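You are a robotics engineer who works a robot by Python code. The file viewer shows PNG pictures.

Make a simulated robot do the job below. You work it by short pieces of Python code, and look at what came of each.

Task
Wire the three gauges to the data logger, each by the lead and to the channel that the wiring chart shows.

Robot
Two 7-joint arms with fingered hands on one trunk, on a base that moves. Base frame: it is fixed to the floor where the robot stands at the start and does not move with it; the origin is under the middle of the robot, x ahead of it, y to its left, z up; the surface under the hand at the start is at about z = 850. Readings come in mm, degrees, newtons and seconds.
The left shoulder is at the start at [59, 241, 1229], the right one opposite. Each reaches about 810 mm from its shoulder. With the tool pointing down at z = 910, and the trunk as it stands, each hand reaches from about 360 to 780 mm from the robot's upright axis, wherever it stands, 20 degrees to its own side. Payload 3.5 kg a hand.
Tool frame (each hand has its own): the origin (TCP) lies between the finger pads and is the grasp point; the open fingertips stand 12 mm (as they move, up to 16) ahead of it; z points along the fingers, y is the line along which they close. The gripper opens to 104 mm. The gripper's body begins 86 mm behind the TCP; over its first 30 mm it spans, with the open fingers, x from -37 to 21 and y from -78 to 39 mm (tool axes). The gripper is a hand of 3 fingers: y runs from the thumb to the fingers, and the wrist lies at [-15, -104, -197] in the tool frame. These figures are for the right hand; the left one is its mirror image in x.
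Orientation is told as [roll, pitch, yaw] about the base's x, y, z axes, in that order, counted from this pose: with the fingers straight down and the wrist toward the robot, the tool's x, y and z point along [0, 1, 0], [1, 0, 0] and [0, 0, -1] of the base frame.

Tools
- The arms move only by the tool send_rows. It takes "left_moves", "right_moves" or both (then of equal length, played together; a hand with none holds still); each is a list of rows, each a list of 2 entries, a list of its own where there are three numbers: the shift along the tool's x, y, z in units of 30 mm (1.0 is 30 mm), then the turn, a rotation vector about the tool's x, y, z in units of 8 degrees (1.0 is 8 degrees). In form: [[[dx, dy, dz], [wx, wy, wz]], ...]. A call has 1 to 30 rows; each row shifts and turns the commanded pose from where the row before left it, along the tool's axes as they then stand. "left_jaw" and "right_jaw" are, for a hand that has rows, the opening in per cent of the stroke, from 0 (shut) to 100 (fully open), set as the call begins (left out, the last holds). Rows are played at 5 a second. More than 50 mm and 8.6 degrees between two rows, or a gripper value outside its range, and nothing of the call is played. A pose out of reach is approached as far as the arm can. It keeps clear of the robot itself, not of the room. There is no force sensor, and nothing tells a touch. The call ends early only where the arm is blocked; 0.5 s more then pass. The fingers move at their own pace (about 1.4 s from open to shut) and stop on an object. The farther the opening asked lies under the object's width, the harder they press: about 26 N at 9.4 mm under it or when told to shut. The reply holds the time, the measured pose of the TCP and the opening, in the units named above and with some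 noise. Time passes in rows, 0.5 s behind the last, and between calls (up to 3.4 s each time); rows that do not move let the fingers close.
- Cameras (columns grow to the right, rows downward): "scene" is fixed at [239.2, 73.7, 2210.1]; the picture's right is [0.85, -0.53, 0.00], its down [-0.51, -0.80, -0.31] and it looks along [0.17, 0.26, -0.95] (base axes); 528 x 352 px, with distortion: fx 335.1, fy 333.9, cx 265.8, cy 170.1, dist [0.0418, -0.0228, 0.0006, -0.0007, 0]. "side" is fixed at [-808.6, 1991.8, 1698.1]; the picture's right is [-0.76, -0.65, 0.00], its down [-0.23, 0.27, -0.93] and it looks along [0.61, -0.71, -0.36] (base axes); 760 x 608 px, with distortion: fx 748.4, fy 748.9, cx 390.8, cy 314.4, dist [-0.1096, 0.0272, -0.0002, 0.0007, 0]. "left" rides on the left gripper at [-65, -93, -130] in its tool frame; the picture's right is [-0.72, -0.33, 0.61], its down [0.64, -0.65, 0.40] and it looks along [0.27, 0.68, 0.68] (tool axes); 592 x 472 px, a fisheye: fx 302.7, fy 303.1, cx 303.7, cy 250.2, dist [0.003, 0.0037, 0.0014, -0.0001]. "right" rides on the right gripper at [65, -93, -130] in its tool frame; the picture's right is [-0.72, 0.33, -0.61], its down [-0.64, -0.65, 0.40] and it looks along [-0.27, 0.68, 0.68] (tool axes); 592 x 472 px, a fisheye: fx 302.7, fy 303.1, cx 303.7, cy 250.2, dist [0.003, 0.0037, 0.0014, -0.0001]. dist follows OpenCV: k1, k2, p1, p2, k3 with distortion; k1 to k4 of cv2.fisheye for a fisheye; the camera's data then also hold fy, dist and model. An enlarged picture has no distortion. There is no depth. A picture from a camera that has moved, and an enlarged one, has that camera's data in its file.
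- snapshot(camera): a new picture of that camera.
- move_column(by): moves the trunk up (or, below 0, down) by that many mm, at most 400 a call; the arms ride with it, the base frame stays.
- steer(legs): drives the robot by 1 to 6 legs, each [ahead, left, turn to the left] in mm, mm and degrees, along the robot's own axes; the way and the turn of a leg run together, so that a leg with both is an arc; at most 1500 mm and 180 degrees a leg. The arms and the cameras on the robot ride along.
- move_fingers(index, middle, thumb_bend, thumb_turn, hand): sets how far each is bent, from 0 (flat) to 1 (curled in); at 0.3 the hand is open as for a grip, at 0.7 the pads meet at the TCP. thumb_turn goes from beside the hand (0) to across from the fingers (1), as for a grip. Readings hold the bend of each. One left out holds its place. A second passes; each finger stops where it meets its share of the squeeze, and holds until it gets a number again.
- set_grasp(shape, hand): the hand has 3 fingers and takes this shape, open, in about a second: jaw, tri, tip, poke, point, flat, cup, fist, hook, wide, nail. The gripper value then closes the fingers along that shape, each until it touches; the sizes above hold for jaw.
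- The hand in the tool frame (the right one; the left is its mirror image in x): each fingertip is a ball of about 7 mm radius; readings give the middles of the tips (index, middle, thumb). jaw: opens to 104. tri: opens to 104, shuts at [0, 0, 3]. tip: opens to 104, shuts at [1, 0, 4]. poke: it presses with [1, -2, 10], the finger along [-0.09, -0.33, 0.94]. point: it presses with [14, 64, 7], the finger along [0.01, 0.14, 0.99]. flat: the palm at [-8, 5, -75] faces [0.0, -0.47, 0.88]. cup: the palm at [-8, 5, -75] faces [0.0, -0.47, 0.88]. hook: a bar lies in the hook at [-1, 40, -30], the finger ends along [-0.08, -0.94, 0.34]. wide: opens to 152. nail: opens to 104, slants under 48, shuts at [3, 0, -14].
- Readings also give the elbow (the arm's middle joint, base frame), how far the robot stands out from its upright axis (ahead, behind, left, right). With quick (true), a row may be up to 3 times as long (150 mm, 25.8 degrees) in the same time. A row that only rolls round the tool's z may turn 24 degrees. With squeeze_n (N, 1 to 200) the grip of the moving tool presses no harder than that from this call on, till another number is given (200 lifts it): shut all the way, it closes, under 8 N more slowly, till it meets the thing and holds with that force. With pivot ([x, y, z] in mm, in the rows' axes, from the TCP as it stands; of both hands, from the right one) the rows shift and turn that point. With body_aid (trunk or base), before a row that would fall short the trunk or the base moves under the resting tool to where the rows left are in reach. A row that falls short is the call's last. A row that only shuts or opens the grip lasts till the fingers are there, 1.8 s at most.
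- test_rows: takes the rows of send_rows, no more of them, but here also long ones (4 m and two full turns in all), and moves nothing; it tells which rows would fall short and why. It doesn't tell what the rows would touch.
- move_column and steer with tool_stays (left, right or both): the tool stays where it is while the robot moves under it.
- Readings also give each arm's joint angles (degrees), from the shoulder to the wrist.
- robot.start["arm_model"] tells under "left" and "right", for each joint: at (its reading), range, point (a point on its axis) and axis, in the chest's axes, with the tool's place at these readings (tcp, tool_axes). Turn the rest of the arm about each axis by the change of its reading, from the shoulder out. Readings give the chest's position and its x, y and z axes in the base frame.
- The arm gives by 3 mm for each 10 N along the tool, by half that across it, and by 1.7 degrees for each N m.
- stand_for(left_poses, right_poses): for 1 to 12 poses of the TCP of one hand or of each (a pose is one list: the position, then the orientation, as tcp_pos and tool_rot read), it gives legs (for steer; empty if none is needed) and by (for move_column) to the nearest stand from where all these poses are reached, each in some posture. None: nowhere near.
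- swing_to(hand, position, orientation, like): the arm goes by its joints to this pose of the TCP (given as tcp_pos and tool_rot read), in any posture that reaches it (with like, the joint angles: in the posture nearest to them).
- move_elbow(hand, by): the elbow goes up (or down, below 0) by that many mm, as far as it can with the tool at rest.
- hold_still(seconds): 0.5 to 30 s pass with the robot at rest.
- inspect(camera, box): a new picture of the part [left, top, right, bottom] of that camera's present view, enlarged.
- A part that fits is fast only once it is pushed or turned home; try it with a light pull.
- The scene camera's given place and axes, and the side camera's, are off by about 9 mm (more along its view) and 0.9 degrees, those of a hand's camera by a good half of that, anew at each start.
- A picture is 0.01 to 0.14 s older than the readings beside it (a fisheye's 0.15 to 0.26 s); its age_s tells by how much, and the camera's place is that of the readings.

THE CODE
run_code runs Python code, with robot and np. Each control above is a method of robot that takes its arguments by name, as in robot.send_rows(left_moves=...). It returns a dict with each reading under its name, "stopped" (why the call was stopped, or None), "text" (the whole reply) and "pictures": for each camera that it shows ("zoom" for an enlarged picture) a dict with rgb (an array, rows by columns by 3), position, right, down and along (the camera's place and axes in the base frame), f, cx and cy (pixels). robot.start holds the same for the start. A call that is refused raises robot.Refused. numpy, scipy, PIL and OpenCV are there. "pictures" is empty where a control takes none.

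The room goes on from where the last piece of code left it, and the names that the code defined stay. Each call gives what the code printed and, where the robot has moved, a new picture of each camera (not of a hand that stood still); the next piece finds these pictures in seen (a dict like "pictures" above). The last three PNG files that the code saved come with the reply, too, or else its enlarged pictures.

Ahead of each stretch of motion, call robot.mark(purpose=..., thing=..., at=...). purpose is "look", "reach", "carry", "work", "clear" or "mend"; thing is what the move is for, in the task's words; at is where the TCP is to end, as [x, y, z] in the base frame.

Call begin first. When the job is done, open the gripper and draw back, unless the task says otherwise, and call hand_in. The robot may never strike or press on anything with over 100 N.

Request:
begin()

```text
The code runs in /workdir/runs/start0.
time: 0.0
left_tcp_pos: [169.9, 577.8, 1132.2]
left_tool_rot: [0.0, 0.0, 0.0]
left_gripper_width: 103.8
left_shape: jaw
left_bend: [0.3, 0.3, 0.3, 0.97]
left_fingertips: [[-5.8, 58.1, 2.0], [10.8, 59.7, 3.4], [-0.4, -58.6, 1.8]]
left_joint angles: [-48.1, 47.8, 105.4, 113.6, 96.7, -102.8, -17.7]
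left_elbow: [-95.2, 483.2, 1129.9]
right_tcp_pos: [405.8, 48.8, 1090.0]
right_tool_rot: [0.1, 0.0, 0.1]
right_gripper_width: 103.4
right_shape: jaw
right_bend: [0.3, 0.3, 0.3, 0.97]
right_fingertips: [[6.3, 58.1, 2.6], [-11.5, 59.4, 3.5], [0.1, -59.1, 1.6]]
right_joint angles: [89.6, 2.6, -73.4, 112.3, 51.0, -115.2, 94.0]
right_elbow: [358.5, -227.2, 1203.1]
trunk travel left (down, up): [-325.0, 429.0]
robot x, y, heading: [1.0, 1.7, -0.0]
stands out: [483.0, 240.0, 637.0, 302.0]
chest position: [39.3, 0.2, 1230.5]
chest axes: [[0.9941, 0.0, -0.1082], [0.0, 1.0, 0.0], [0.1082, 0.0, 0.9941]]
at 0 s; pictures: scene, right, left, side
```

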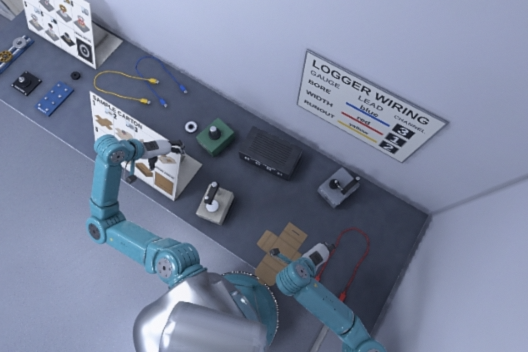

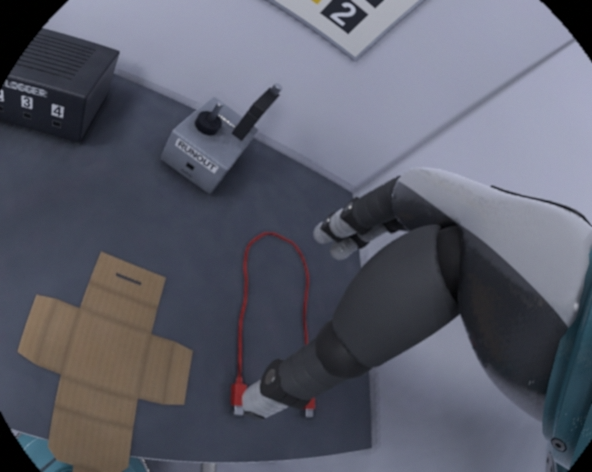

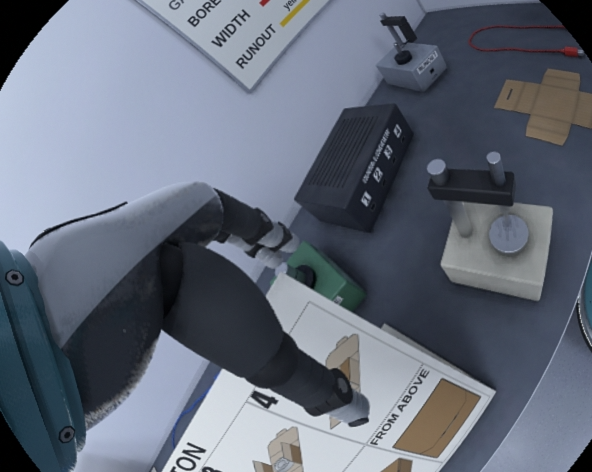

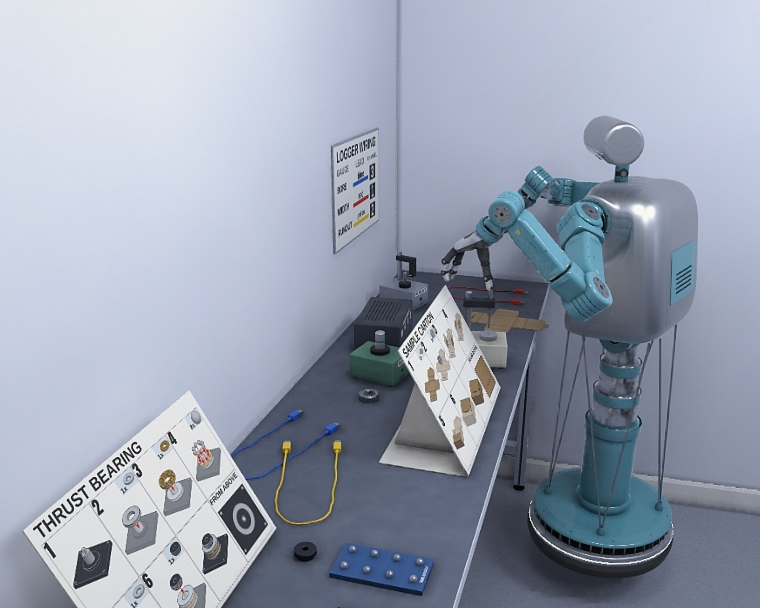

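```python
import json
print({k:(v if k not in('pictures','text','arm_model') else '...') for k,v in robot.start.items()})
print(robot.start['arm_model'])
for k,p in robot.start['pictures'].items():
    print(k,{a:b for a,b in p.items() if a!='rgb'})
r=robot.inspect(camera='scene',box=[290,40,460,170])
r=robot.inspect(camera='scene',box=[170,100,380,240])
r=robot.inspect(camera='scene',box=[80,40,220,140])
```

```text
{'stopped': None, 'text': '...', 'time': 0.0, 'left_tcp_pos': [169.9, 577.8, 1132.2], 'left_tool_rot': [0.0, 0.0, 0.0], 'left_gripper_width': 103.8, 'left_shape': 'jaw', 'left_bend': [0.3, 0.3, 0.3, 0.97], 'left_fingertips': [[-5.8, 58.1, 2.0], [10.8, 59.7, 3.4], [-0.4, -58.6, 1.8]], 'left_joint angles': [-48.1, 47.8, 105.4, 113.6, 96.7, -102.8, -17.7], 'left_elbow': [-95.2, 483.2, 1129.9], 'right_tcp_pos': [405.8, 48.8, 1090.0], 'right_tool_rot': [0.1, 0.0, 0.1], 'right_gripper_width': 103.4, 'right_shape': 'jaw', 'right_bend': [0.3, 0.3, 0.3, 0.97], 'right_fingertips': [[6.3, 58.1, 2.6], [-11.5, 59.4, 3.5], [0.1, -59.1, 1.6]], 'right_joint angles': [89.6, 2.6, -73.4, 112.3, 51.0, -115.2, 94.0], 'right_elbow': [358.5, -227.2, 1203.1], 'trunk travel left (down, up)': [-325.0, 429.0], 'robot x, y, heading': [1.0, 1.7, -0.0], 'stands out': [483.0, 240.0, 637.0, 302.0], 'chest position': [39.3, 0.2, 1230.5], 'chest axes': [[0.9941, 0.0, -0.1082], [0.0, 1.0, 0.0], [0.1082, 0.0, 0.9941]], 'pictures': '...', 'arm_model': '...'}
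{'left': {'at': [-48.05, 47.76, 105.36, 113.62, 96.68, -102.84, -17.75], 'range': [[-66.0, 170.0], [-23.0, 147.0], [-147.0, 147.0], [2.0, 144.0], [-164.0, 164.0], [-115.0, 115.0], [-172.0, 172.0]], 'point': [[20.0, 173.5, 0.0], [20.0, 240.5, 0.0], [-25.2, 307.5, -40.7], [-120.6, 482.4, -116.2], [-83.0, 535.9, -49.1], [16.3, 592.1, 101.9], [54.0, 592.1, 61.8]], 'axis': [[0.0, -1.0, 0.0], [0.6684, 0.0, -0.7438], [0.5, -0.7403, 0.4493], [0.7904, 0.1781, -0.5861], [-0.5246, -0.2973, -0.7978], [0.2222, -0.9524, 0.2088], [-0.6847, 0.0001, 0.7288]], 'slides': [False, False, False, False, False, False, False], 'tcp': [141.5, 577.0, -82.9], 'tool_axes': [[0.0, 1.0, -0.0001], [0.9941, 0.0, 0.1082], [0.1082, -0.0001, -0.9941]]}, 'right': {'at': [89.64, 2.6, -73.41, 112.33, 50.98, -115.17, 93.97], 'range': [[-66.0, 170.0], [-23.0, 147.0], [-147.0, 147.0], [2.0, 144.0], [-164.0, 164.0], [-115.0, 115.0], [-172.0, 172.0]], 'point': [[20.0, -173.5, 0.0], [20.0, -240.5, 0.0], [110.4, -244.6, -0.6], [322.6, -226.7, 6.3], [319.5, -137.0, 33.0], [255.6, 33.9, 83.4], [293.3, 33.9, 43.3]], 'axis': [[0.0, -1.0, 0.0], [-0.0063, 0.0, -1.0], [0.999, -0.0453, -0.0063], [-0.0069, -0.2853, 0.9584], [-0.3377, 0.9028, 0.2663], [0.7269, 0.0704, 0.6831], [0.6848, 0.0001, -0.7287]], 'slides': [False, False, False, False, False, False, False], 'tcp': [380.8, 49.0, -101.4], 'tool_axes': [[-0.0009, 1.0, -0.0008], [0.9941, 0.001, 0.1083], [0.1083, -0.0007, -0.9941]]}}
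scene {'position': array([ 239.2,   73.7, 2210.1]), 'right': array([ 0.8465, -0.5324,  0.    ]), 'down': array([-0.506 , -0.8045, -0.3109]), 'along': array([ 0.1655,  0.2632, -0.9504]), 'f': 335.1, 'cx': 265.8, 'cy': 170.1, 'fy': 333.9, 'dist': array([ 0.0418, -0.0228,  0.0006, -0.0007,  0.    ]), 'model': 'radial', 'age_s': 0.043}
right {'position': array([ 313.5,  114.1, 1219.4]), 'right': array([ 0.3265, -0.7193,  0.6133]), 'down': array([-0.6519, -0.6411, -0.4049]), 'along': array([ 0.6844, -0.2676, -0.6783]), 'f': 302.7, 'cx': 303.7, 'cy': 250.2, 'fy': 303.1, 'dist': array([ 0.003 ,  0.0037,  0.0014, -0.0001]), 'model': 'fisheye', 'age_s': 0.223}
left {'position': array([  78.7,  511.9, 1262.4]), 'right': array([-0.3264, -0.7195, -0.6129]), 'down': array([-0.6533,  0.6404, -0.4038]), 'along': array([ 0.683 ,  0.2686, -0.6792]), 'f': 302.7, 'cx': 303.7, 'cy': 250.2, 'fy': 303.1, 'dist': array([ 0.003 ,  0.0037,  0.0014, -0.0001]), 'model': 'fisheye', 'age_s': 0.168}
side {'position': array([-808.6, 1991.8, 1698.1]), 'right': array([-0.7574, -0.653 ,  0.    ]), 'down': array([-0.2349,  0.2725, -0.933 ]), 'along': array([ 0.6092, -0.7067, -0.3598]), 'f': 748.4, 'cx': 390.8, 'cy': 314.4, 'fy': 748.9, 'dist': array([-0.1096,  0.0272, -0.0002,  0.0007,  0.    ]), 'model': 'radial', 'age_s': 0.018}
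at 0 s; pictures: 002_zoom.png, 003_zoom.png, 004_zoom.png
```

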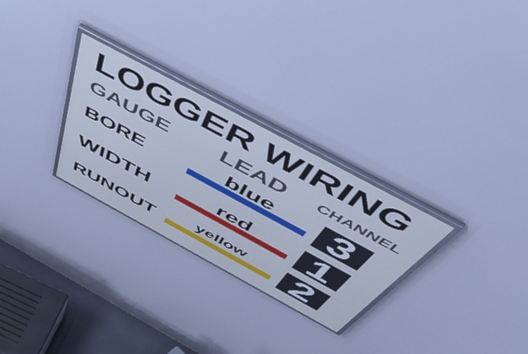

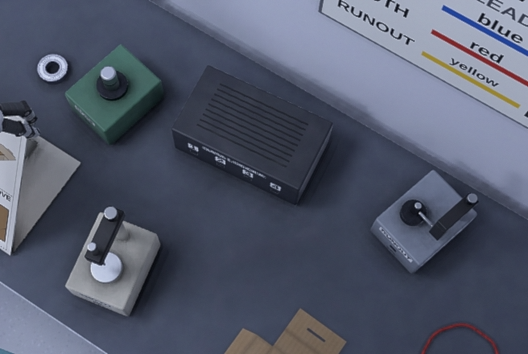

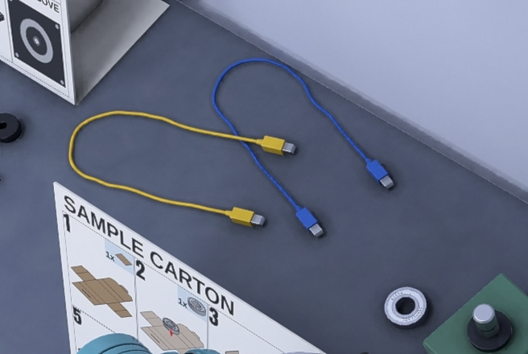

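```python
import cv2, numpy as np
from PIL import Image
from scipy.spatial.transform import Rotation as Rot
np.set_printoptions(precision=1,suppress=True,linewidth=150)
def ray(p,u,v):
    f=p['f']; fy=p.get('fy',f)
    K=np.array([[f,0,p['cx']],[0,fy,p['cy']],[0,0,1.]])
    pt=np.array([[[u,v]]],float)
    m=p.get('model')
    if m=='fisheye':
        xd=(u-p['cx'])/f; yd=(v-p['cy'])/fy; td=np.hypot(xd,yd); k=p['dist']; t=td
        for _ in range(20):
            t=td/(1+k[0]*t**2+k[1]*t**4+k[2]*t**6+k[3]*t**8)
        s=np.sin(t)/max(td,1e-9)
        d=xd*s*p['right']+yd*s*p['down']+np.cos(t)*p['along']
    else:
        if m=='radial' and p.get('dist') is not None:
            x,y=cv2.undistortPoints(pt,K,np.array(p['dist'],float))[0,0]
        else:
            x=(u-p['cx'])/f; y=(v-p['cy'])/fy
        d=x*np.array(p['right'])+y*np.array(p['down'])+np.array(p['along'])
    return np.array(p['position'],float),d/np.linalg.norm(d)
def proj(p,X):
    X=np.array(X,float)-p['position']
    c=np.stack([X@p['right'],X@p['down'],X@p['along']],-1)
    f=p['f']; fy=p.get('fy',f); m=p.get('model')
    if m=='fisheye':
        r=np.hypot(c[...,0],c[...,1]); t=np.arctan2(r,c[...,2]); k=p['dist']
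        td=t*(1+k[0]*t**2+k[1]*t**4+k[2]*t**6+k[3]*t**8)
        x=c[...,0]/np.maximum(r,1e-9)*td; y=c[...,1]/np.maximum(r,1e-9)*td
    else:
        x=c[...,0]/c[...,2]; y=c[...,1]/c[...,2]
        if m=='radial' and p.get('dist') is not None:
            k=p['dist']; r2=x*x+y*y; q=1+k[0]*r2+k[1]*r2**2+k[4]*r2**3
            x,y=x*q+2*k[2]*x*y+k[3]*(r2+2*x*x), y*q+k[2]*(r2+2*y*y)+2*k[3]*x*y
    return np.stack([f*x+p['cx'],fy*y+p['cy']],-1)
def onz(p,u,v,z):
    o,d=ray(p,u,v); return o+d*(z-o[2])/d[2]
def tri(*obs):
    A=np.zeros((3,3)); b=np.zeros(3); rs=[]
    for p,u,v in obs:
        o,d=ray(p,u,v); M=np.eye(3)-np.outer(d,d); A+=M; b+=M@o; rs.append((o,M))
    X=np.linalg.solve(A,b)
    return X,[round(float(np.linalg.norm(M@(X-o))),1) for o,M in rs]
def zoom(cam,box):
    return robot.inspect(camera=cam,box=[int(b) for b in box])['pictures']['zoom']
S=robot.start['pictures']
Z={}
Z['r1']=zoom('right',[0,20,130,150])
Z['r2']=zoom('right',[150,80,290,200])
Z['l1']=zoom('left',[280,90,430,240])
for k in Z: print(k,{a:b for a,b in Z[k].items() if a!='rgb'},Z[k]['rgb'].shape)
```

```text
r1 {'position': array([ 313.5,  114.1, 1219.4]), 'right': array([ 0.3, -0.7,  0.6]), 'down': array([-0.7, -0.6, -0.4]), 'along': array([ 0.7, -0.3, -0.7]), 'f': 337.1, 'cx': 722.7, 'cy': 722.7, 'age_s': 0.223} (592, 592, 3)
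r2 {'position': array([ 313.5,  114.1, 1219.4]), 'right': array([ 0.3, -0.7,  0.6]), 'down': array([-0.7, -0.6, -0.4]), 'along': array([ 0.7, -0.3, -0.7]), 'f': 1011.5, 'cx': 637.9, 'cy': 733.0, 'age_s': 0.223} (592, 592, 3)
l1 {'position': array([  78.7,  511.9, 1262.4]), 'right': array([-0.3, -0.7, -0.6]), 'down': array([-0.7,  0.6, -0.4]), 'along': array([ 0.7,  0.3, -0.7]), 'f': 1002.3, 'cx': 92.3, 'cy': 625.4, 'age_s': 0.168} (592, 592, 3)
at 0 s; pictures: 005_zoom.png, 006_zoom.png, 007_zoom.png
```

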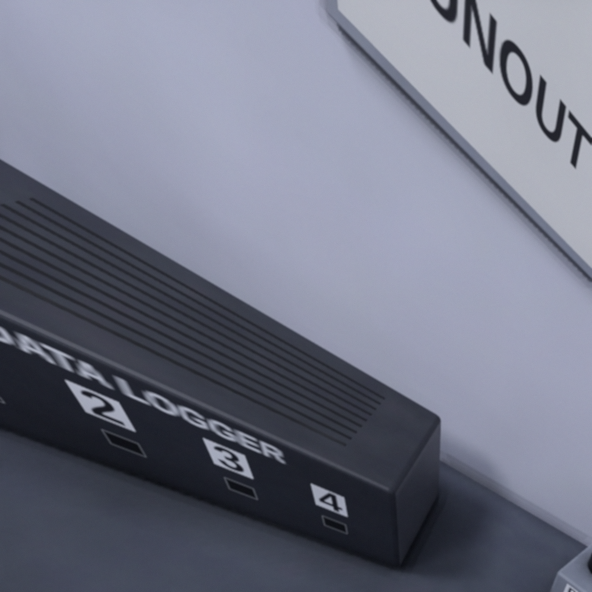

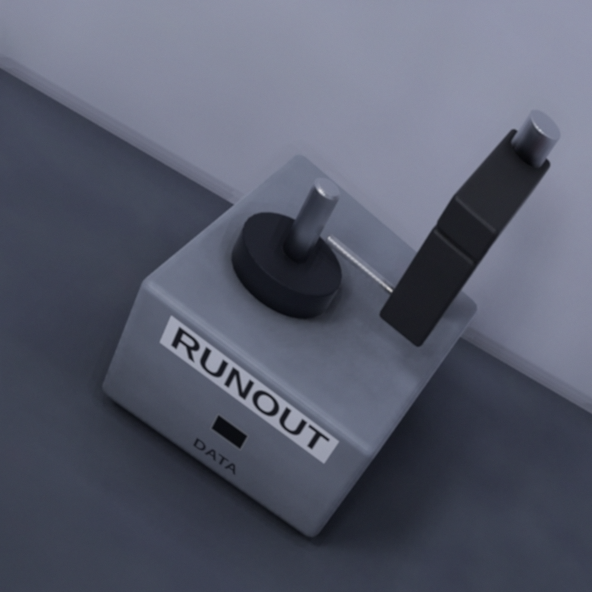

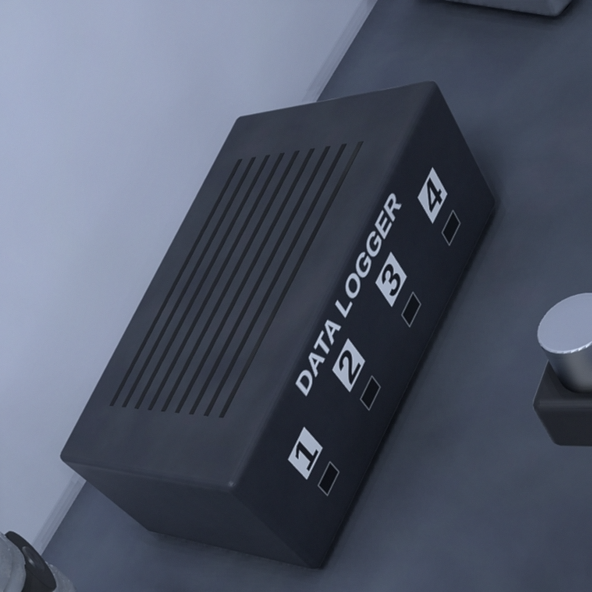

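```python
Z['l2']=zoom('left',[270,230,380,330])
Z['l3']=zoom('left',[410,140,570,310])
Z['r3']=zoom('right',[215,350,335,440])
```

```text
at 0 s; pictures: 008_zoom.png, 009_zoom.png, 010_zoom.png
```

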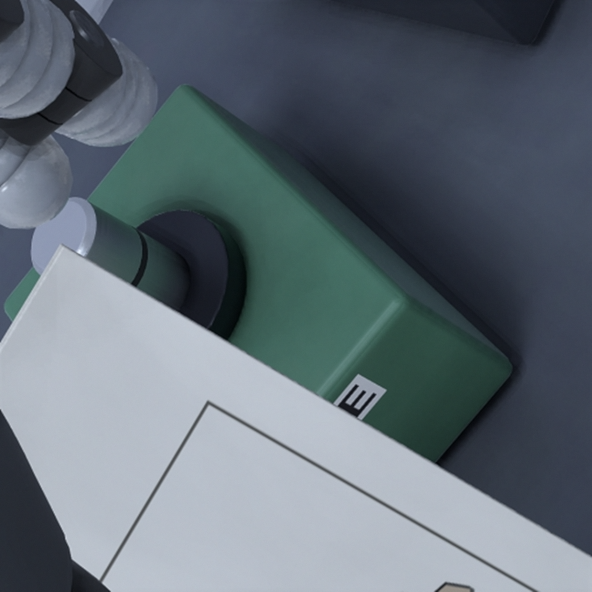

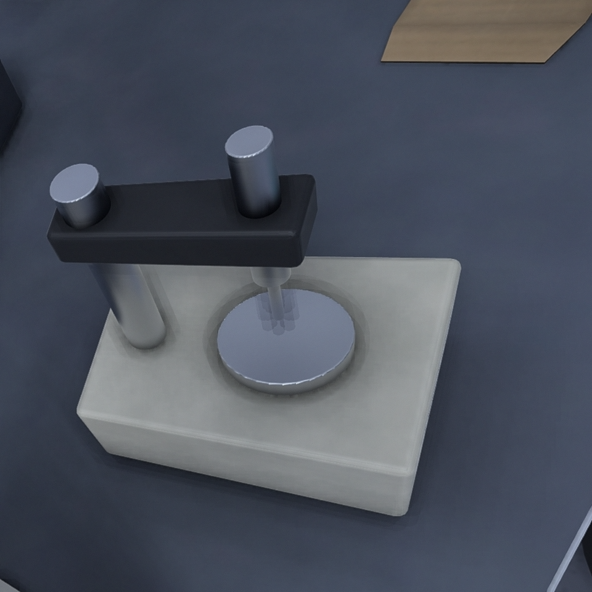

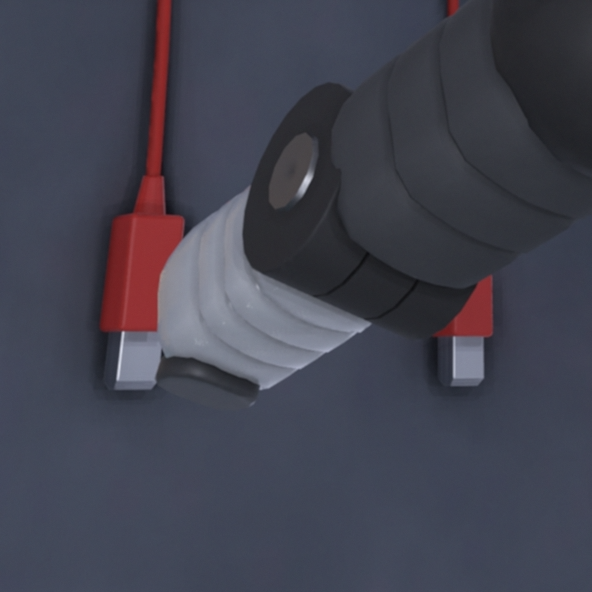

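```python
Z['s1']=zoom('side',[230,390,360,494])
Z['s2']=zoom('side',[330,240,530,400])
Z['s3']=zoom('side',[430,260,560,364])
```

```text
at 0 s; pictures: 011_zoom.png, 012_zoom.png, 013_zoom.png
```

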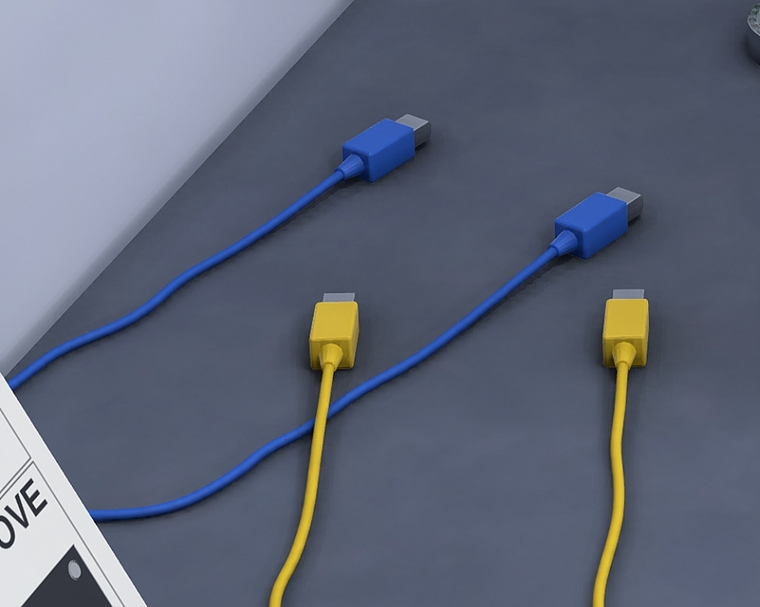

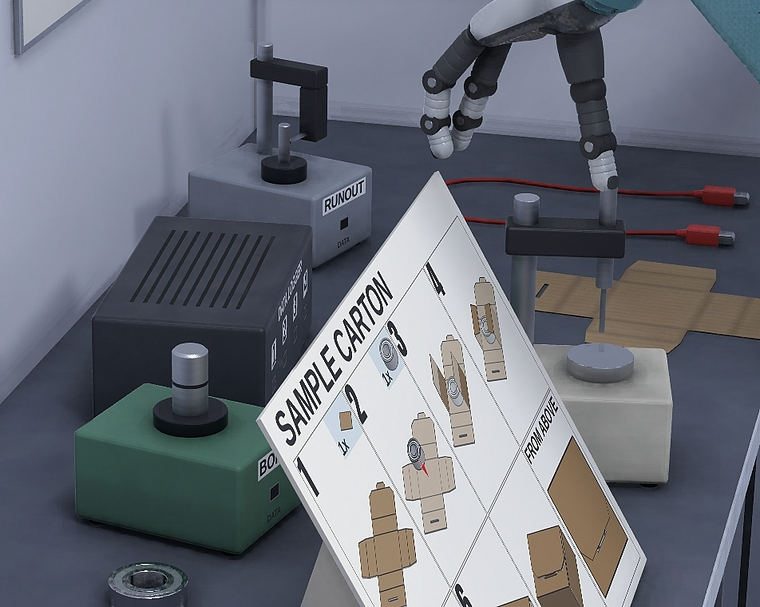

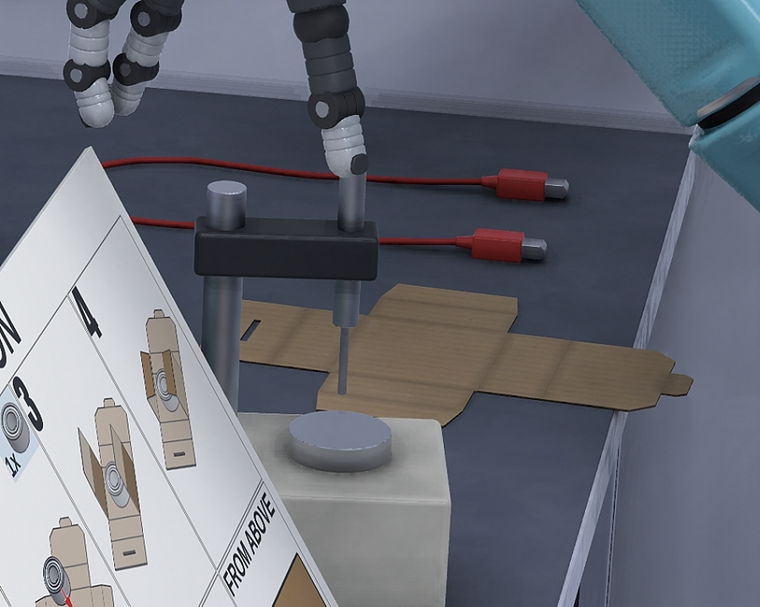

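```python
sc=S['scene']; sd=S['side']; cl=S['left']; cr=S['right']
# logger sockets
for n,a,b in [('L2',(371,392),(124,443)),('L3',(412,309),(242,489)),('L4',(451,228),(335,524))]:
    print(n,tri((Z['l1'],*a),(Z['r1'],*b)))
print('logger top front right',tri((Z['l1'],435,84),(Z['r1'],395,492)))
print('logger top back right',tri((Z['l1'],239,118),(Z['r1'],440,417)))
print('logger bot front right',tri((Z['l1'],495,205),(Z['r1'],400,565)))
print('runout socket',tri((Z['r2'],229,431),(Z['s2'],344,224)))
print('runout socket',tri((Z['r2'],229,431),(cl,432,71)))
for n,(u,v) in dict(edge1=(0,100),edge2=(100,166),edge3=(250,265),wall1=(160,60),wall2=(430,214),edgeR=(380,310),yel1=(153,81),yel2=(145,101),blu1=(182,89),blu2=(163,103),red1=(343,296),green=(215,137),cream=(215,205),bear=(191,127)).items():
    print(n,onz(sc,u,v,850))
for n,(u,v) in dict(yel1=(334,330),yel2=(626,325),blu1=(380,148),blu2=(592,224)).items():
    print(n,onz(Z['s1'],u,v,857))
for n,(u,v) in dict(red1=(142,275),red2=(465,300)).items():
    print(n,onz(Z['r3'],u,v,857))
# top-down map
def topview(p,x0,x1,y0,y1,z,s=1.0):
    xs=np.arange(x1,x0,-1/s); ys=np.arange(y1,y0,-1/s)
    X,Y=np.meshgrid(xs,ys,indexing='ij')
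    uv=proj(p,np.stack([X,Y,np.full_like(X,z)],-1)).astype(np.float32)
    return cv2.remap(p['rgb'],uv[...,0],uv[...,1],cv2.INTER_CUBIC)
im=topview(sc,-300,1000,-500,1400,850,0.7)
for x in range(-300,1001,100):
    cv2.line(im,(0,int((1000-x)*.7)),(im.shape[1],int((1000-x)*.7)),(255,255,0),1) if x%200==0 else None
    cv2.putText(im,str(x),(0,int((1000-x)*.7)),0,0.4,(255,0,0))
for y in range(-400,1401,200):
    cv2.line(im,(int((1400-y)*.7),0),(int((1400-y)*.7),im.shape[0]),(255,255,0),1)
    cv2.putText(im,str(y),(int((1400-y)*.7),12),0,0.4,(255,0,0))
Image.fromarray(im).save('top.png')
```

```text
L2 (array([460.6, 472.6, 881.7]), [5.2, 5.2])
L3 (array([486.8, 429.5, 880.7]), [5.1, 5.1])
L4 (array([512.7, 386.9, 880.8]), [5.3, 5.3])
logger top front right (array([536.1, 354.7, 937.6]), [5.9, 5.9])
logger top back right (array([644.9, 419.3, 938.5]), [6.2, 6.2])
logger bot front right (array([537.1, 355.3, 851.7]), [7.0, 7.0])
runout socket (array([616.2, 200.8, 878. ]), [10.5, 10.5])
runout socket (array([623.8, 202.7, 878.1]), [4.9, 4.9])
edge1 [-357.7 1368.8  850. ]
edge2 [-110.  841.  850.]
edge3 [216.3 152.8 850. ]
wall1 [ 345.  1184.8  850. ]
wall2 [940.6 -64.  850. ]
edgeR [ 543.5 -241.5  850. ]
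yel1 [ 265.5 1099.1  850. ]
yel2 [ 187.9 1023.8  850. ]
blu1 [359.2 990.9 850. ]
blu2 [252.2 971.8 850. ]
red1 [ 455.8 -129.9  850. ]
green [368.6 700.  850. ]
cream [217.9 433.3 850. ]
bear [302.3 798.7 850. ]
yel1 [ 268.3 1085.6  857. ]
yel2 [ 188.2 1011.9  857. ]
blu1 [359.3 979.6 857. ]
blu2 [251.2 967.  857. ]
red1 [405.2 -38.2 857. ]
red2 [ 449.5 -144.1  857. ]
at 0 s; pictures: top.png
```

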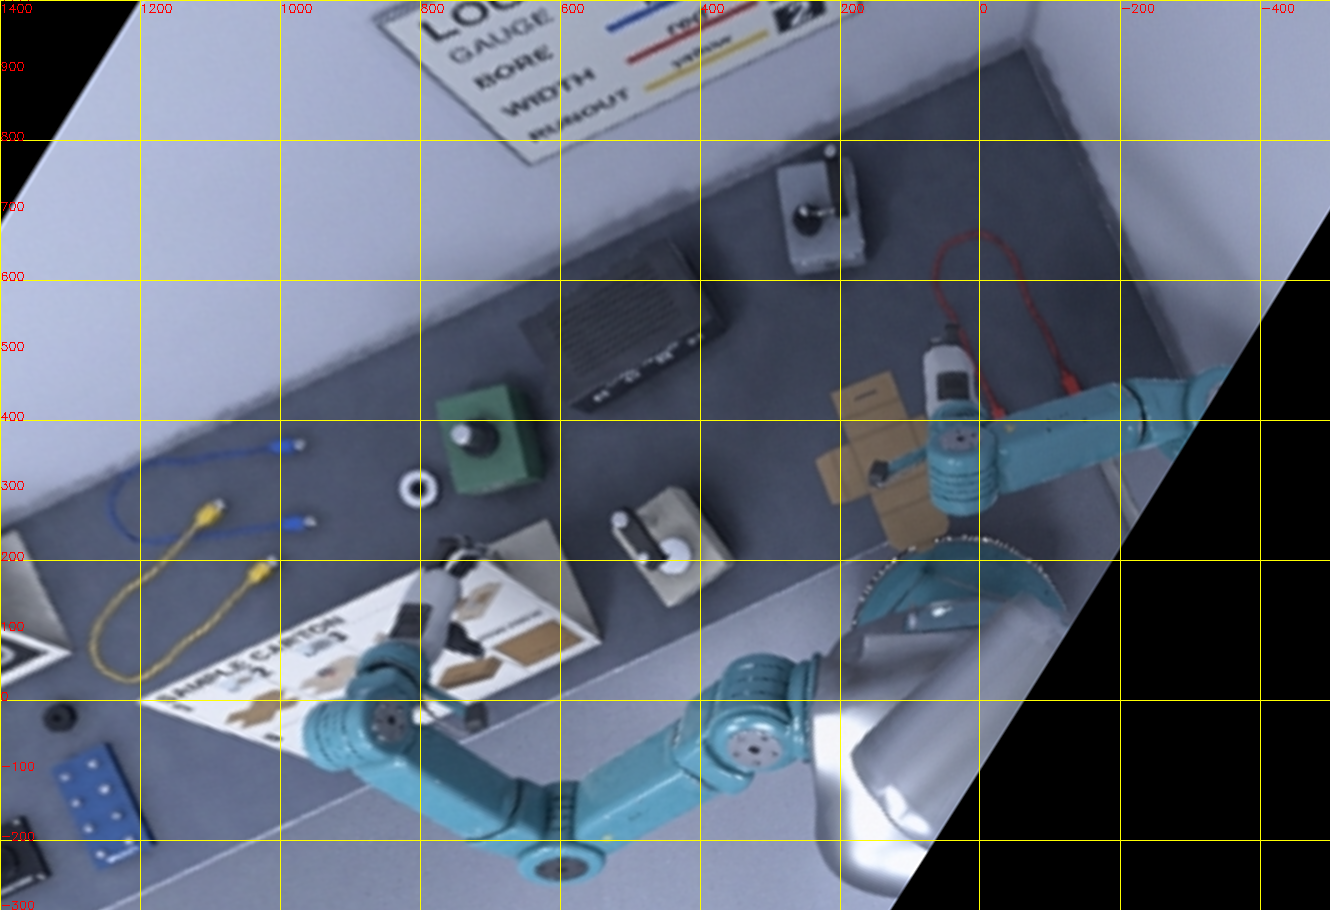

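```python
Z['s_red']=zoom('side',[480,270,560,334])
Z['s_yb']=zoom('side',[270,395,360,467])
Z['c_yb']=zoom('scene',[122,62,202,116])
for k in ['s_red','s_yb','c_yb']: print(Z[k]['f'],Z[k]['rgb'].shape)
```

```text
7038.8 (607, 760, 3)
6225.6 (607, 760, 3)
2194.9 (354, 528, 3)
at 0 s; pictures: 014_zoom.png, 015_zoom.png, 016_zoom.png
```

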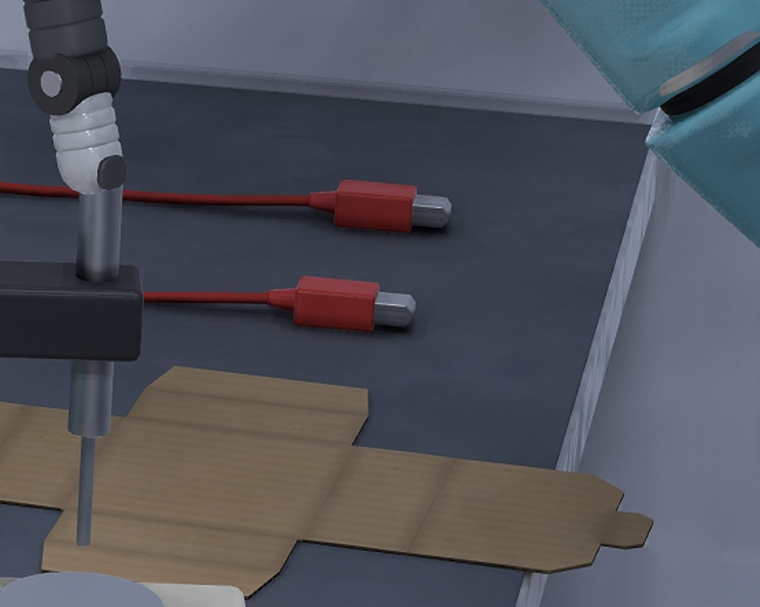

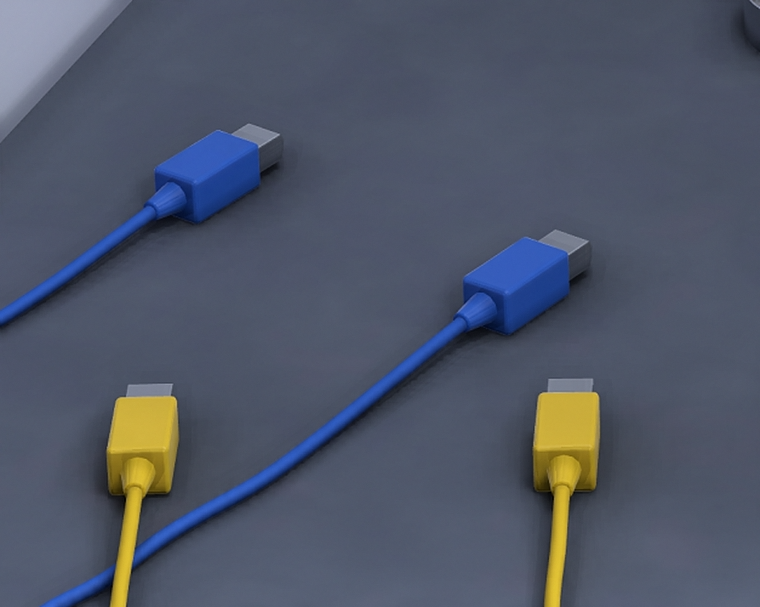

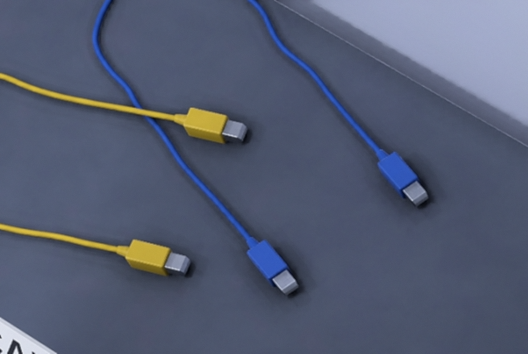

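```python
Z['c_cream']=zoom('scene',[172,175,256,231])
Z['c_green']=zoom('scene',[170,108,254,164])
Z['c_log']=zoom('scene',[228,124,318,184])
```

```text
at 0 s; pictures: 017_zoom.png, 018_zoom.png, 019_zoom.png
```

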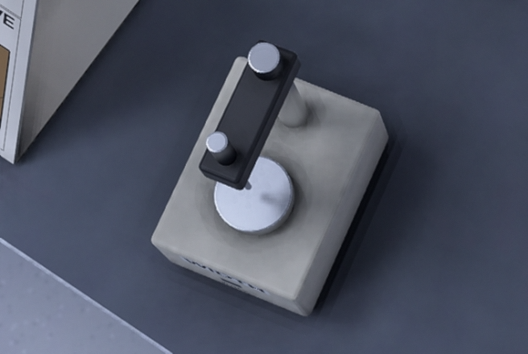

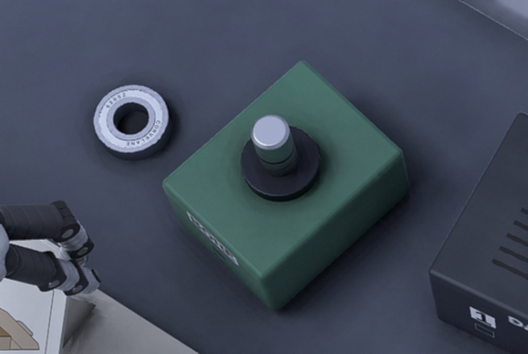

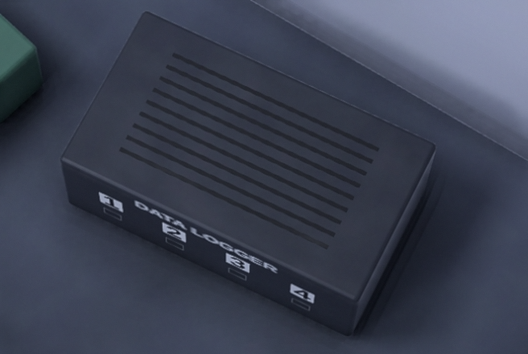

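```python
Z['c_sign']=zoom('scene',[70,80,220,210])
Z['s_sign']=zoom('side',[340,270,540,490])
Z['s_base']=zoom('side',[420,280,760,608])
r=robot.snapshot(camera='right'); print(r.keys()); print(r['text'])
```

```text
dict_keys(['stopped', 'text', 'taken', 'pictures'])
taken
at 0 s; pictures: 020_zoom.png, 021_zoom.png, 022_zoom.png
```

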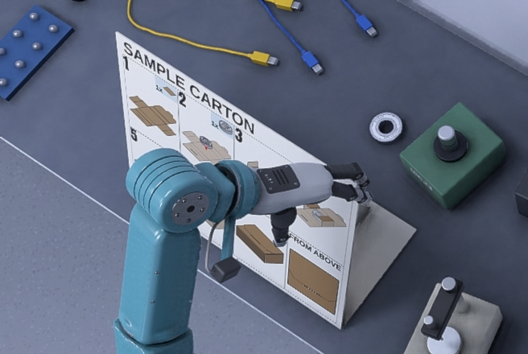

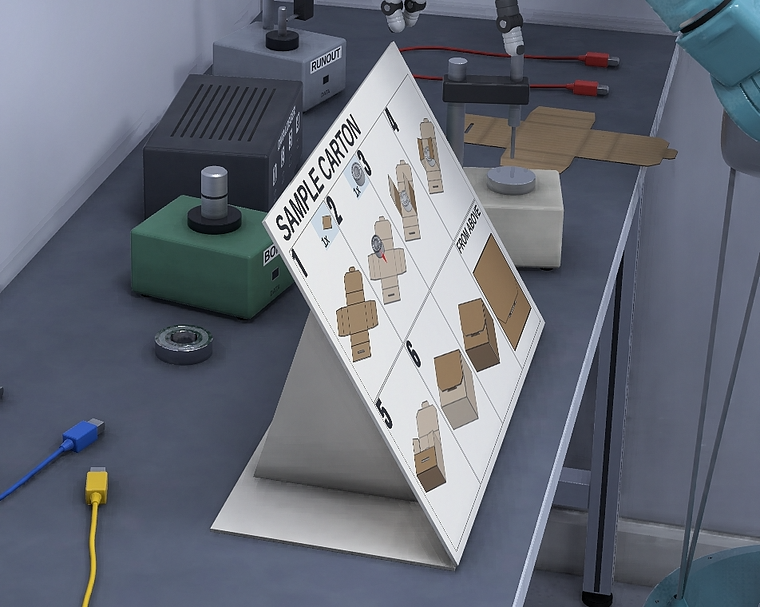

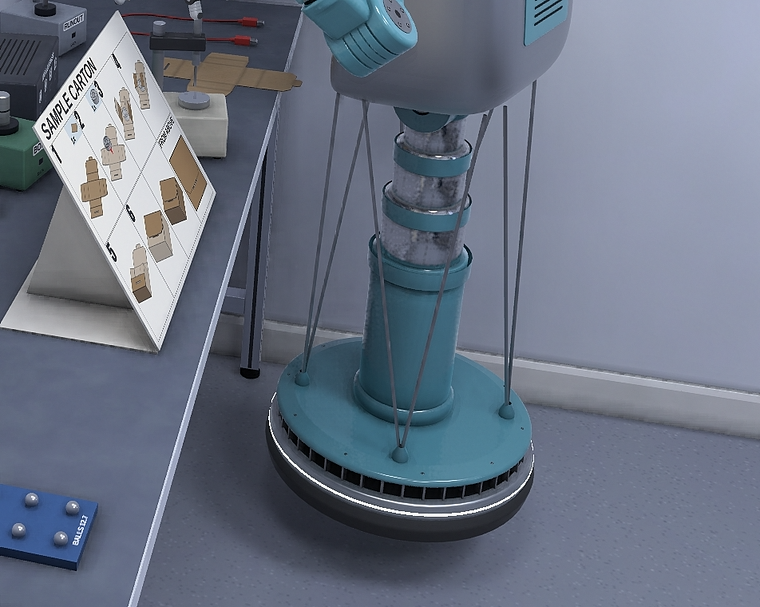

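```python
np.set_printoptions(precision=3,suppress=True,linewidth=150)
for i in range(3):
    p=robot.snapshot(camera='right')['pictures']['right']; print(p['position'],p['right'],p['along'],p['age_s'])
np.set_printoptions(precision=1,suppress=True,linewidth=150)
e=[onz(Z['c_sign'],0,137,850),onz(Z['c_sign'],322,352,850),onz(Z['s_sign'],512,606,850),onz(Z['s_sign'],675,40,850),onz(Z['s_base'],129,606,850)]
print(np.array(e))
print(np.degrees(np.arctan2(*(e[1]-e[0])[[0,1]]*[1,-1])),np.degrees(np.arctan2(*(e[3]-e[4])[[0,1]]*[1,-1])))
TH=np.radians(25.3)
def B(p):
    p=np.array(p,float); c,s=np.cos(TH),np.sin(TH)
    return np.stack([p[...,0]*c+p[...,1]*s,-p[...,0]*s+p[...,1]*c,p[...,2]],-1)
def W(p):
    p=np.array(p,float); c,s=np.cos(TH),np.sin(TH)
    return np.stack([p[...,0]*c-p[...,1]*s,p[...,0]*s+p[...,1]*c,p[...,2]],-1)
print(B(e))
for n,o in dict(signTL=[(Z['c_sign'],116,32),(Z['s_sign'],263,222)],signTR=[(Z['l2'],62,247),(Z['s_sign'],393,41)],signBR=[(Z['c_sign'],341,328),(Z['s_sign'],545,323)],
   greenTFL=[(Z['c_green'],162,184),(Z['s2'],243,463)],greenTBL=[(Z['c_green'],303,61),(Z['s2'],75,428)],greenTBR=[(Z['c_green'],402,152),(Z['s2'],146,383),(Z['l2'],185,86)],
   creamTFL=[(Z['c_cream'],151,240),(Z['l3'],414,474),(Z['s2'],671,399)],creamTFR=[(Z['c_cream'],295,303),(Z['l3'],460,260),(Z['s2'],666,348)],
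   creampin=[(Z['c_cream'],217,142),(Z['l3'],249,142)],creampost=[(Z['c_cream'],264,57),(Z['l3'],75,183),(Z['s2'],526,199)],
   logTFL=[(Z['c_log'],62,160),(Z['l1'],232,487),(Z['s2'],264,328)],logTFR=[(Z['c_log'],360,288),(Z['l1'],435,84),(Z['s2'],311,226),(Z['r1'],395,492)],
   boretop=[(Z['c_green'],270,131),(Z['s2'],189,349)],runpost=[(Z['r2'],544,124),(Z['s2'],265,45)]).items():
    X,res=tri(*o); print(n,X,B(X),res)
for n,q in dict(signBL=(458,568),footBL=(211,528)).items(): print(n,B(onz(Z['s_sign'],*q,850)))
print('footBR',B(onz(Z['c_sign'],416,231,850)))
print('wall',B(onz(Z['c_yb'],300,17,850)),B(onz(Z['c_yb'],520,147,850)),B(onz(Z['c_log'],527,160,850)))
print('thrust sign',[B(onz(sc,*q,850)) for q in [(96,68),(123,40)]],[B(tri((sc,89,3),(sd,190,391))[0])])
print('bore socket',B(onz(Z['s2'],275,491,878)))
for n,q in dict(y1r=(186,121),y1t=(246,133),y2r=(128,252),y2t=(188,265),b1r=(388,157),b1t=(421,201),b2r=(256,245),b2t=(292,288)).items(): print(n,B(onz(Z['c_yb'],*q,860)))
```

```text
[ 313.5  114.1 1219.4] [ 0.327 -0.719  0.613] [ 0.684 -0.268 -0.678] 0.223
[ 313.5  114.1 1219.4] [ 0.327 -0.719  0.613] [ 0.684 -0.268 -0.678] 0.223
[ 313.5  114.1 1219.4] [ 0.327 -0.719  0.613] [ 0.684 -0.268 -0.678] 0.223
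[[-238.8 1119.6  850. ]
 [  44.1  521.7  850. ]
 [-144.7  928.5  850. ]
 [ 398.7 -257.4  850. ]
 [-292.2 1249.5  850. ]]
25.321233665858887 24.630844984568743
[[ 262.6 1114.2  850. ]
 [ 262.8  452.8  850. ]
 [ 265.9  901.3  850. ]
 [ 250.4 -403.1  850. ]
 [ 269.8 1254.6  850. ]]
signTL [  44.7  982.3 1113. ] [ 460.2  869.  1113. ] [0.7, 0.7]
signTR [ 223.9  593.8 1110.8] [ 456.2  441.2 1110.8] [4.2, 4.2]
signBR [ 83.6 537.7 851.6] [305.4 450.4 851.6] [2.4, 2.4]
greenTFL [291.7 707.9 919.6] [566.2 515.4 919.6] [3.2, 3.2]
greenTBL [416.  737.3 918.7] [691.1 488.8 918.7] [3.1, 3.1]
greenTBR [439.3 641.6 916.3] [671.3 392.3 916.3] [5.0, 4.7, 3.1]
creamTFL [141.6 423.3 916.3] [308.9 322.2 916.3] [3.7, 4.5, 3.5]
creamTFR [197.8 343.6 915.1] [325.6 226.1 915.1] [2.6, 4.8, 4.4]
creampin [ 209.8  413.8 1070. ] [ 366.6  284.5 1070. ] [0.1, 0.1]
creampost [ 255.5  446.6 1046.2] [ 421.9  294.6 1046.2] [3.5, 5.4, 6.0]
logTFL [408.  549.9 938.6] [603.9 322.8 938.6] [4.2, 2.8, 5.0]
logTFR [530.2 356.8 938.1] [631.9  96.  938.1] [9.7, 3.5, 12.1, 10.0]
boretop [365.7 677.8 971.5] [620.3 456.5 971.5] [3.5, 3.5]
runpost [ 714.2  185.7 1018.7] [ 725.1 -137.3 1018.7] [11.4, 11.4]
signBL [311.4 863.9 850. ]
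footBL [501.7 860.5 850. ]
footBR [496.  446.7 850. ]
wall [818.1 878.8 850. ] [816.1 680.3 850. ] [818.1  59.8 850. ]
thrust sign [array([ 621.3, 1145.6,  850. ]), array([ 811.9, 1142.3,  850. ])] [array([ 761.9, 1136.1, 1117.4])]
bore socket [553.6 467.6 878. ]
y1r [701.7 887.2 860. ]
y1t [716.9 845.2 860. ]
y2r [597.7 855.3 860. ]
y2t [612.1 813.8 860. ]
b1r [755.3 748.7 860. ]
b1t [739.4 707.9 860. ]
b2r [649.8 783.8 860. ]
b2t [636.6 742.  860. ]
at 0 s; pictures: none, as the robot has not moved
```

```python
AM=robot.start['arm_model']
def rotm(ax,ang):
    return Rot.from_rotvec(np.array(ax)/np.linalg.norm(ax)*ang).as_matrix()
def fk_chest(hand,q):
    m=AM[hand]; R=np.eye(3); t=np.zeros(3); pts=[]; axs=[]
    for i in range(7):
        p=np.array(m['point'][i]); a=np.array(m['axis'][i])
        pts.append(R@p+t); axs.append(R@a)
        Ri=rotm(a,np.radians(q[i]-m['at'][i]))
        t=R@(p-Ri@p)+t; R=R@Ri
    return R@np.array(m['tcp'])+t, R@np.array(m['tool_axes']).T, np.array(pts), np.array(axs)
def chest_of(rd): return np.array(rd['chest position']), np.array(rd['chest axes']).T
R0=np.array([[0,1,0],[1,0,0],[0,0,-1.]]).T
def rpy2R(rpy): return Rot.from_euler('xyz',rpy,degrees=True).as_matrix()@R0
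def R2rpy(R): return Rot.from_matrix(R@R0.T).as_euler('xyz',degrees=True)
st=robot.start
cp,cR=chest_of(st)
J={}
for h in ['left','right']:
    p,R,pts,axs=fk_chest(h,st[h+'_joint angles'])
    J[h]=pts@cR.T+cp
    print(h,cR@p+cp,st[h+'_tcp_pos'],R2rpy(cR@R)); print(J[h], st[h+'_elbow'])
def draw(p,segs,name,pts=()):
    im=p['rgb'].copy()
    for a,b in segs:
        uv=proj(p,np.linspace(a,b,12)); 
        cv2.polylines(im,[np.round(uv*16).astype(np.int32)],False,(255,0,0),1,cv2.LINE_AA,4)
    for c,r in pts:
        uv=proj(p,c); rr=r*p['f']/((np.array(c)-p['position'])@p['along'])
        cv2.circle(im,tuple(np.round(uv*16).astype(int)),int(rr*16),(255,255,0),1,cv2.LINE_AA,4)
    Image.fromarray(im).save(name)
segs=[(J[h][i],J[h][i+1]) for h in J for i in range(6)]+[(J[h][6],np.array(st[h+'_tcp_pos'])) for h in J]
pts=[(J[h][i],40) for h in J for i in (1,3,5)]
Z['s_arm']=zoom('side',[430,150,640,330]); draw(Z['s_arm'],segs,'a.png',pts)
Z['c_arm']=zoom('scene',[70,120,230,290]); draw(Z['c_arm'],segs,'b.png',pts)
Z['c_armr']=zoom('scene',[240,230,400,350]); draw(Z['c_armr'],segs,'c.png',pts)
```

```text
left [ 171.2  577.3 1133.1] [169.9, 577.8, 1132.2] [-0. -0.  0.]
[[  59.2  173.7 1228.3]
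 [  59.2  240.7 1228.3]
 [   9.9  307.7 1192.8]
 [ -93.1  482.7 1128.3]
 [ -48.5  536.2 1190.9]
 [  66.6  592.3 1330.3]
 [  99.8  592.3 1286.4]] [-95.2, 483.2, 1129.9]
right [ 406.9   49.1 1088.3] [405.8, 48.8, 1090.0] [-0.   0.1 -0. ]
[[  59.2 -173.3 1228.3]
 [  59.2 -240.3 1228.3]
 [ 149.  -244.4 1217.9]
 [ 360.7 -226.5 1201.7]
 [ 360.5 -136.8 1228.5]
 [ 302.6   34.1 1285.6]
 [ 335.7   34.1 1241.6]] [358.5, -227.2, 1203.1]
at 0 s; pictures: a.png, b.png, c.png
```

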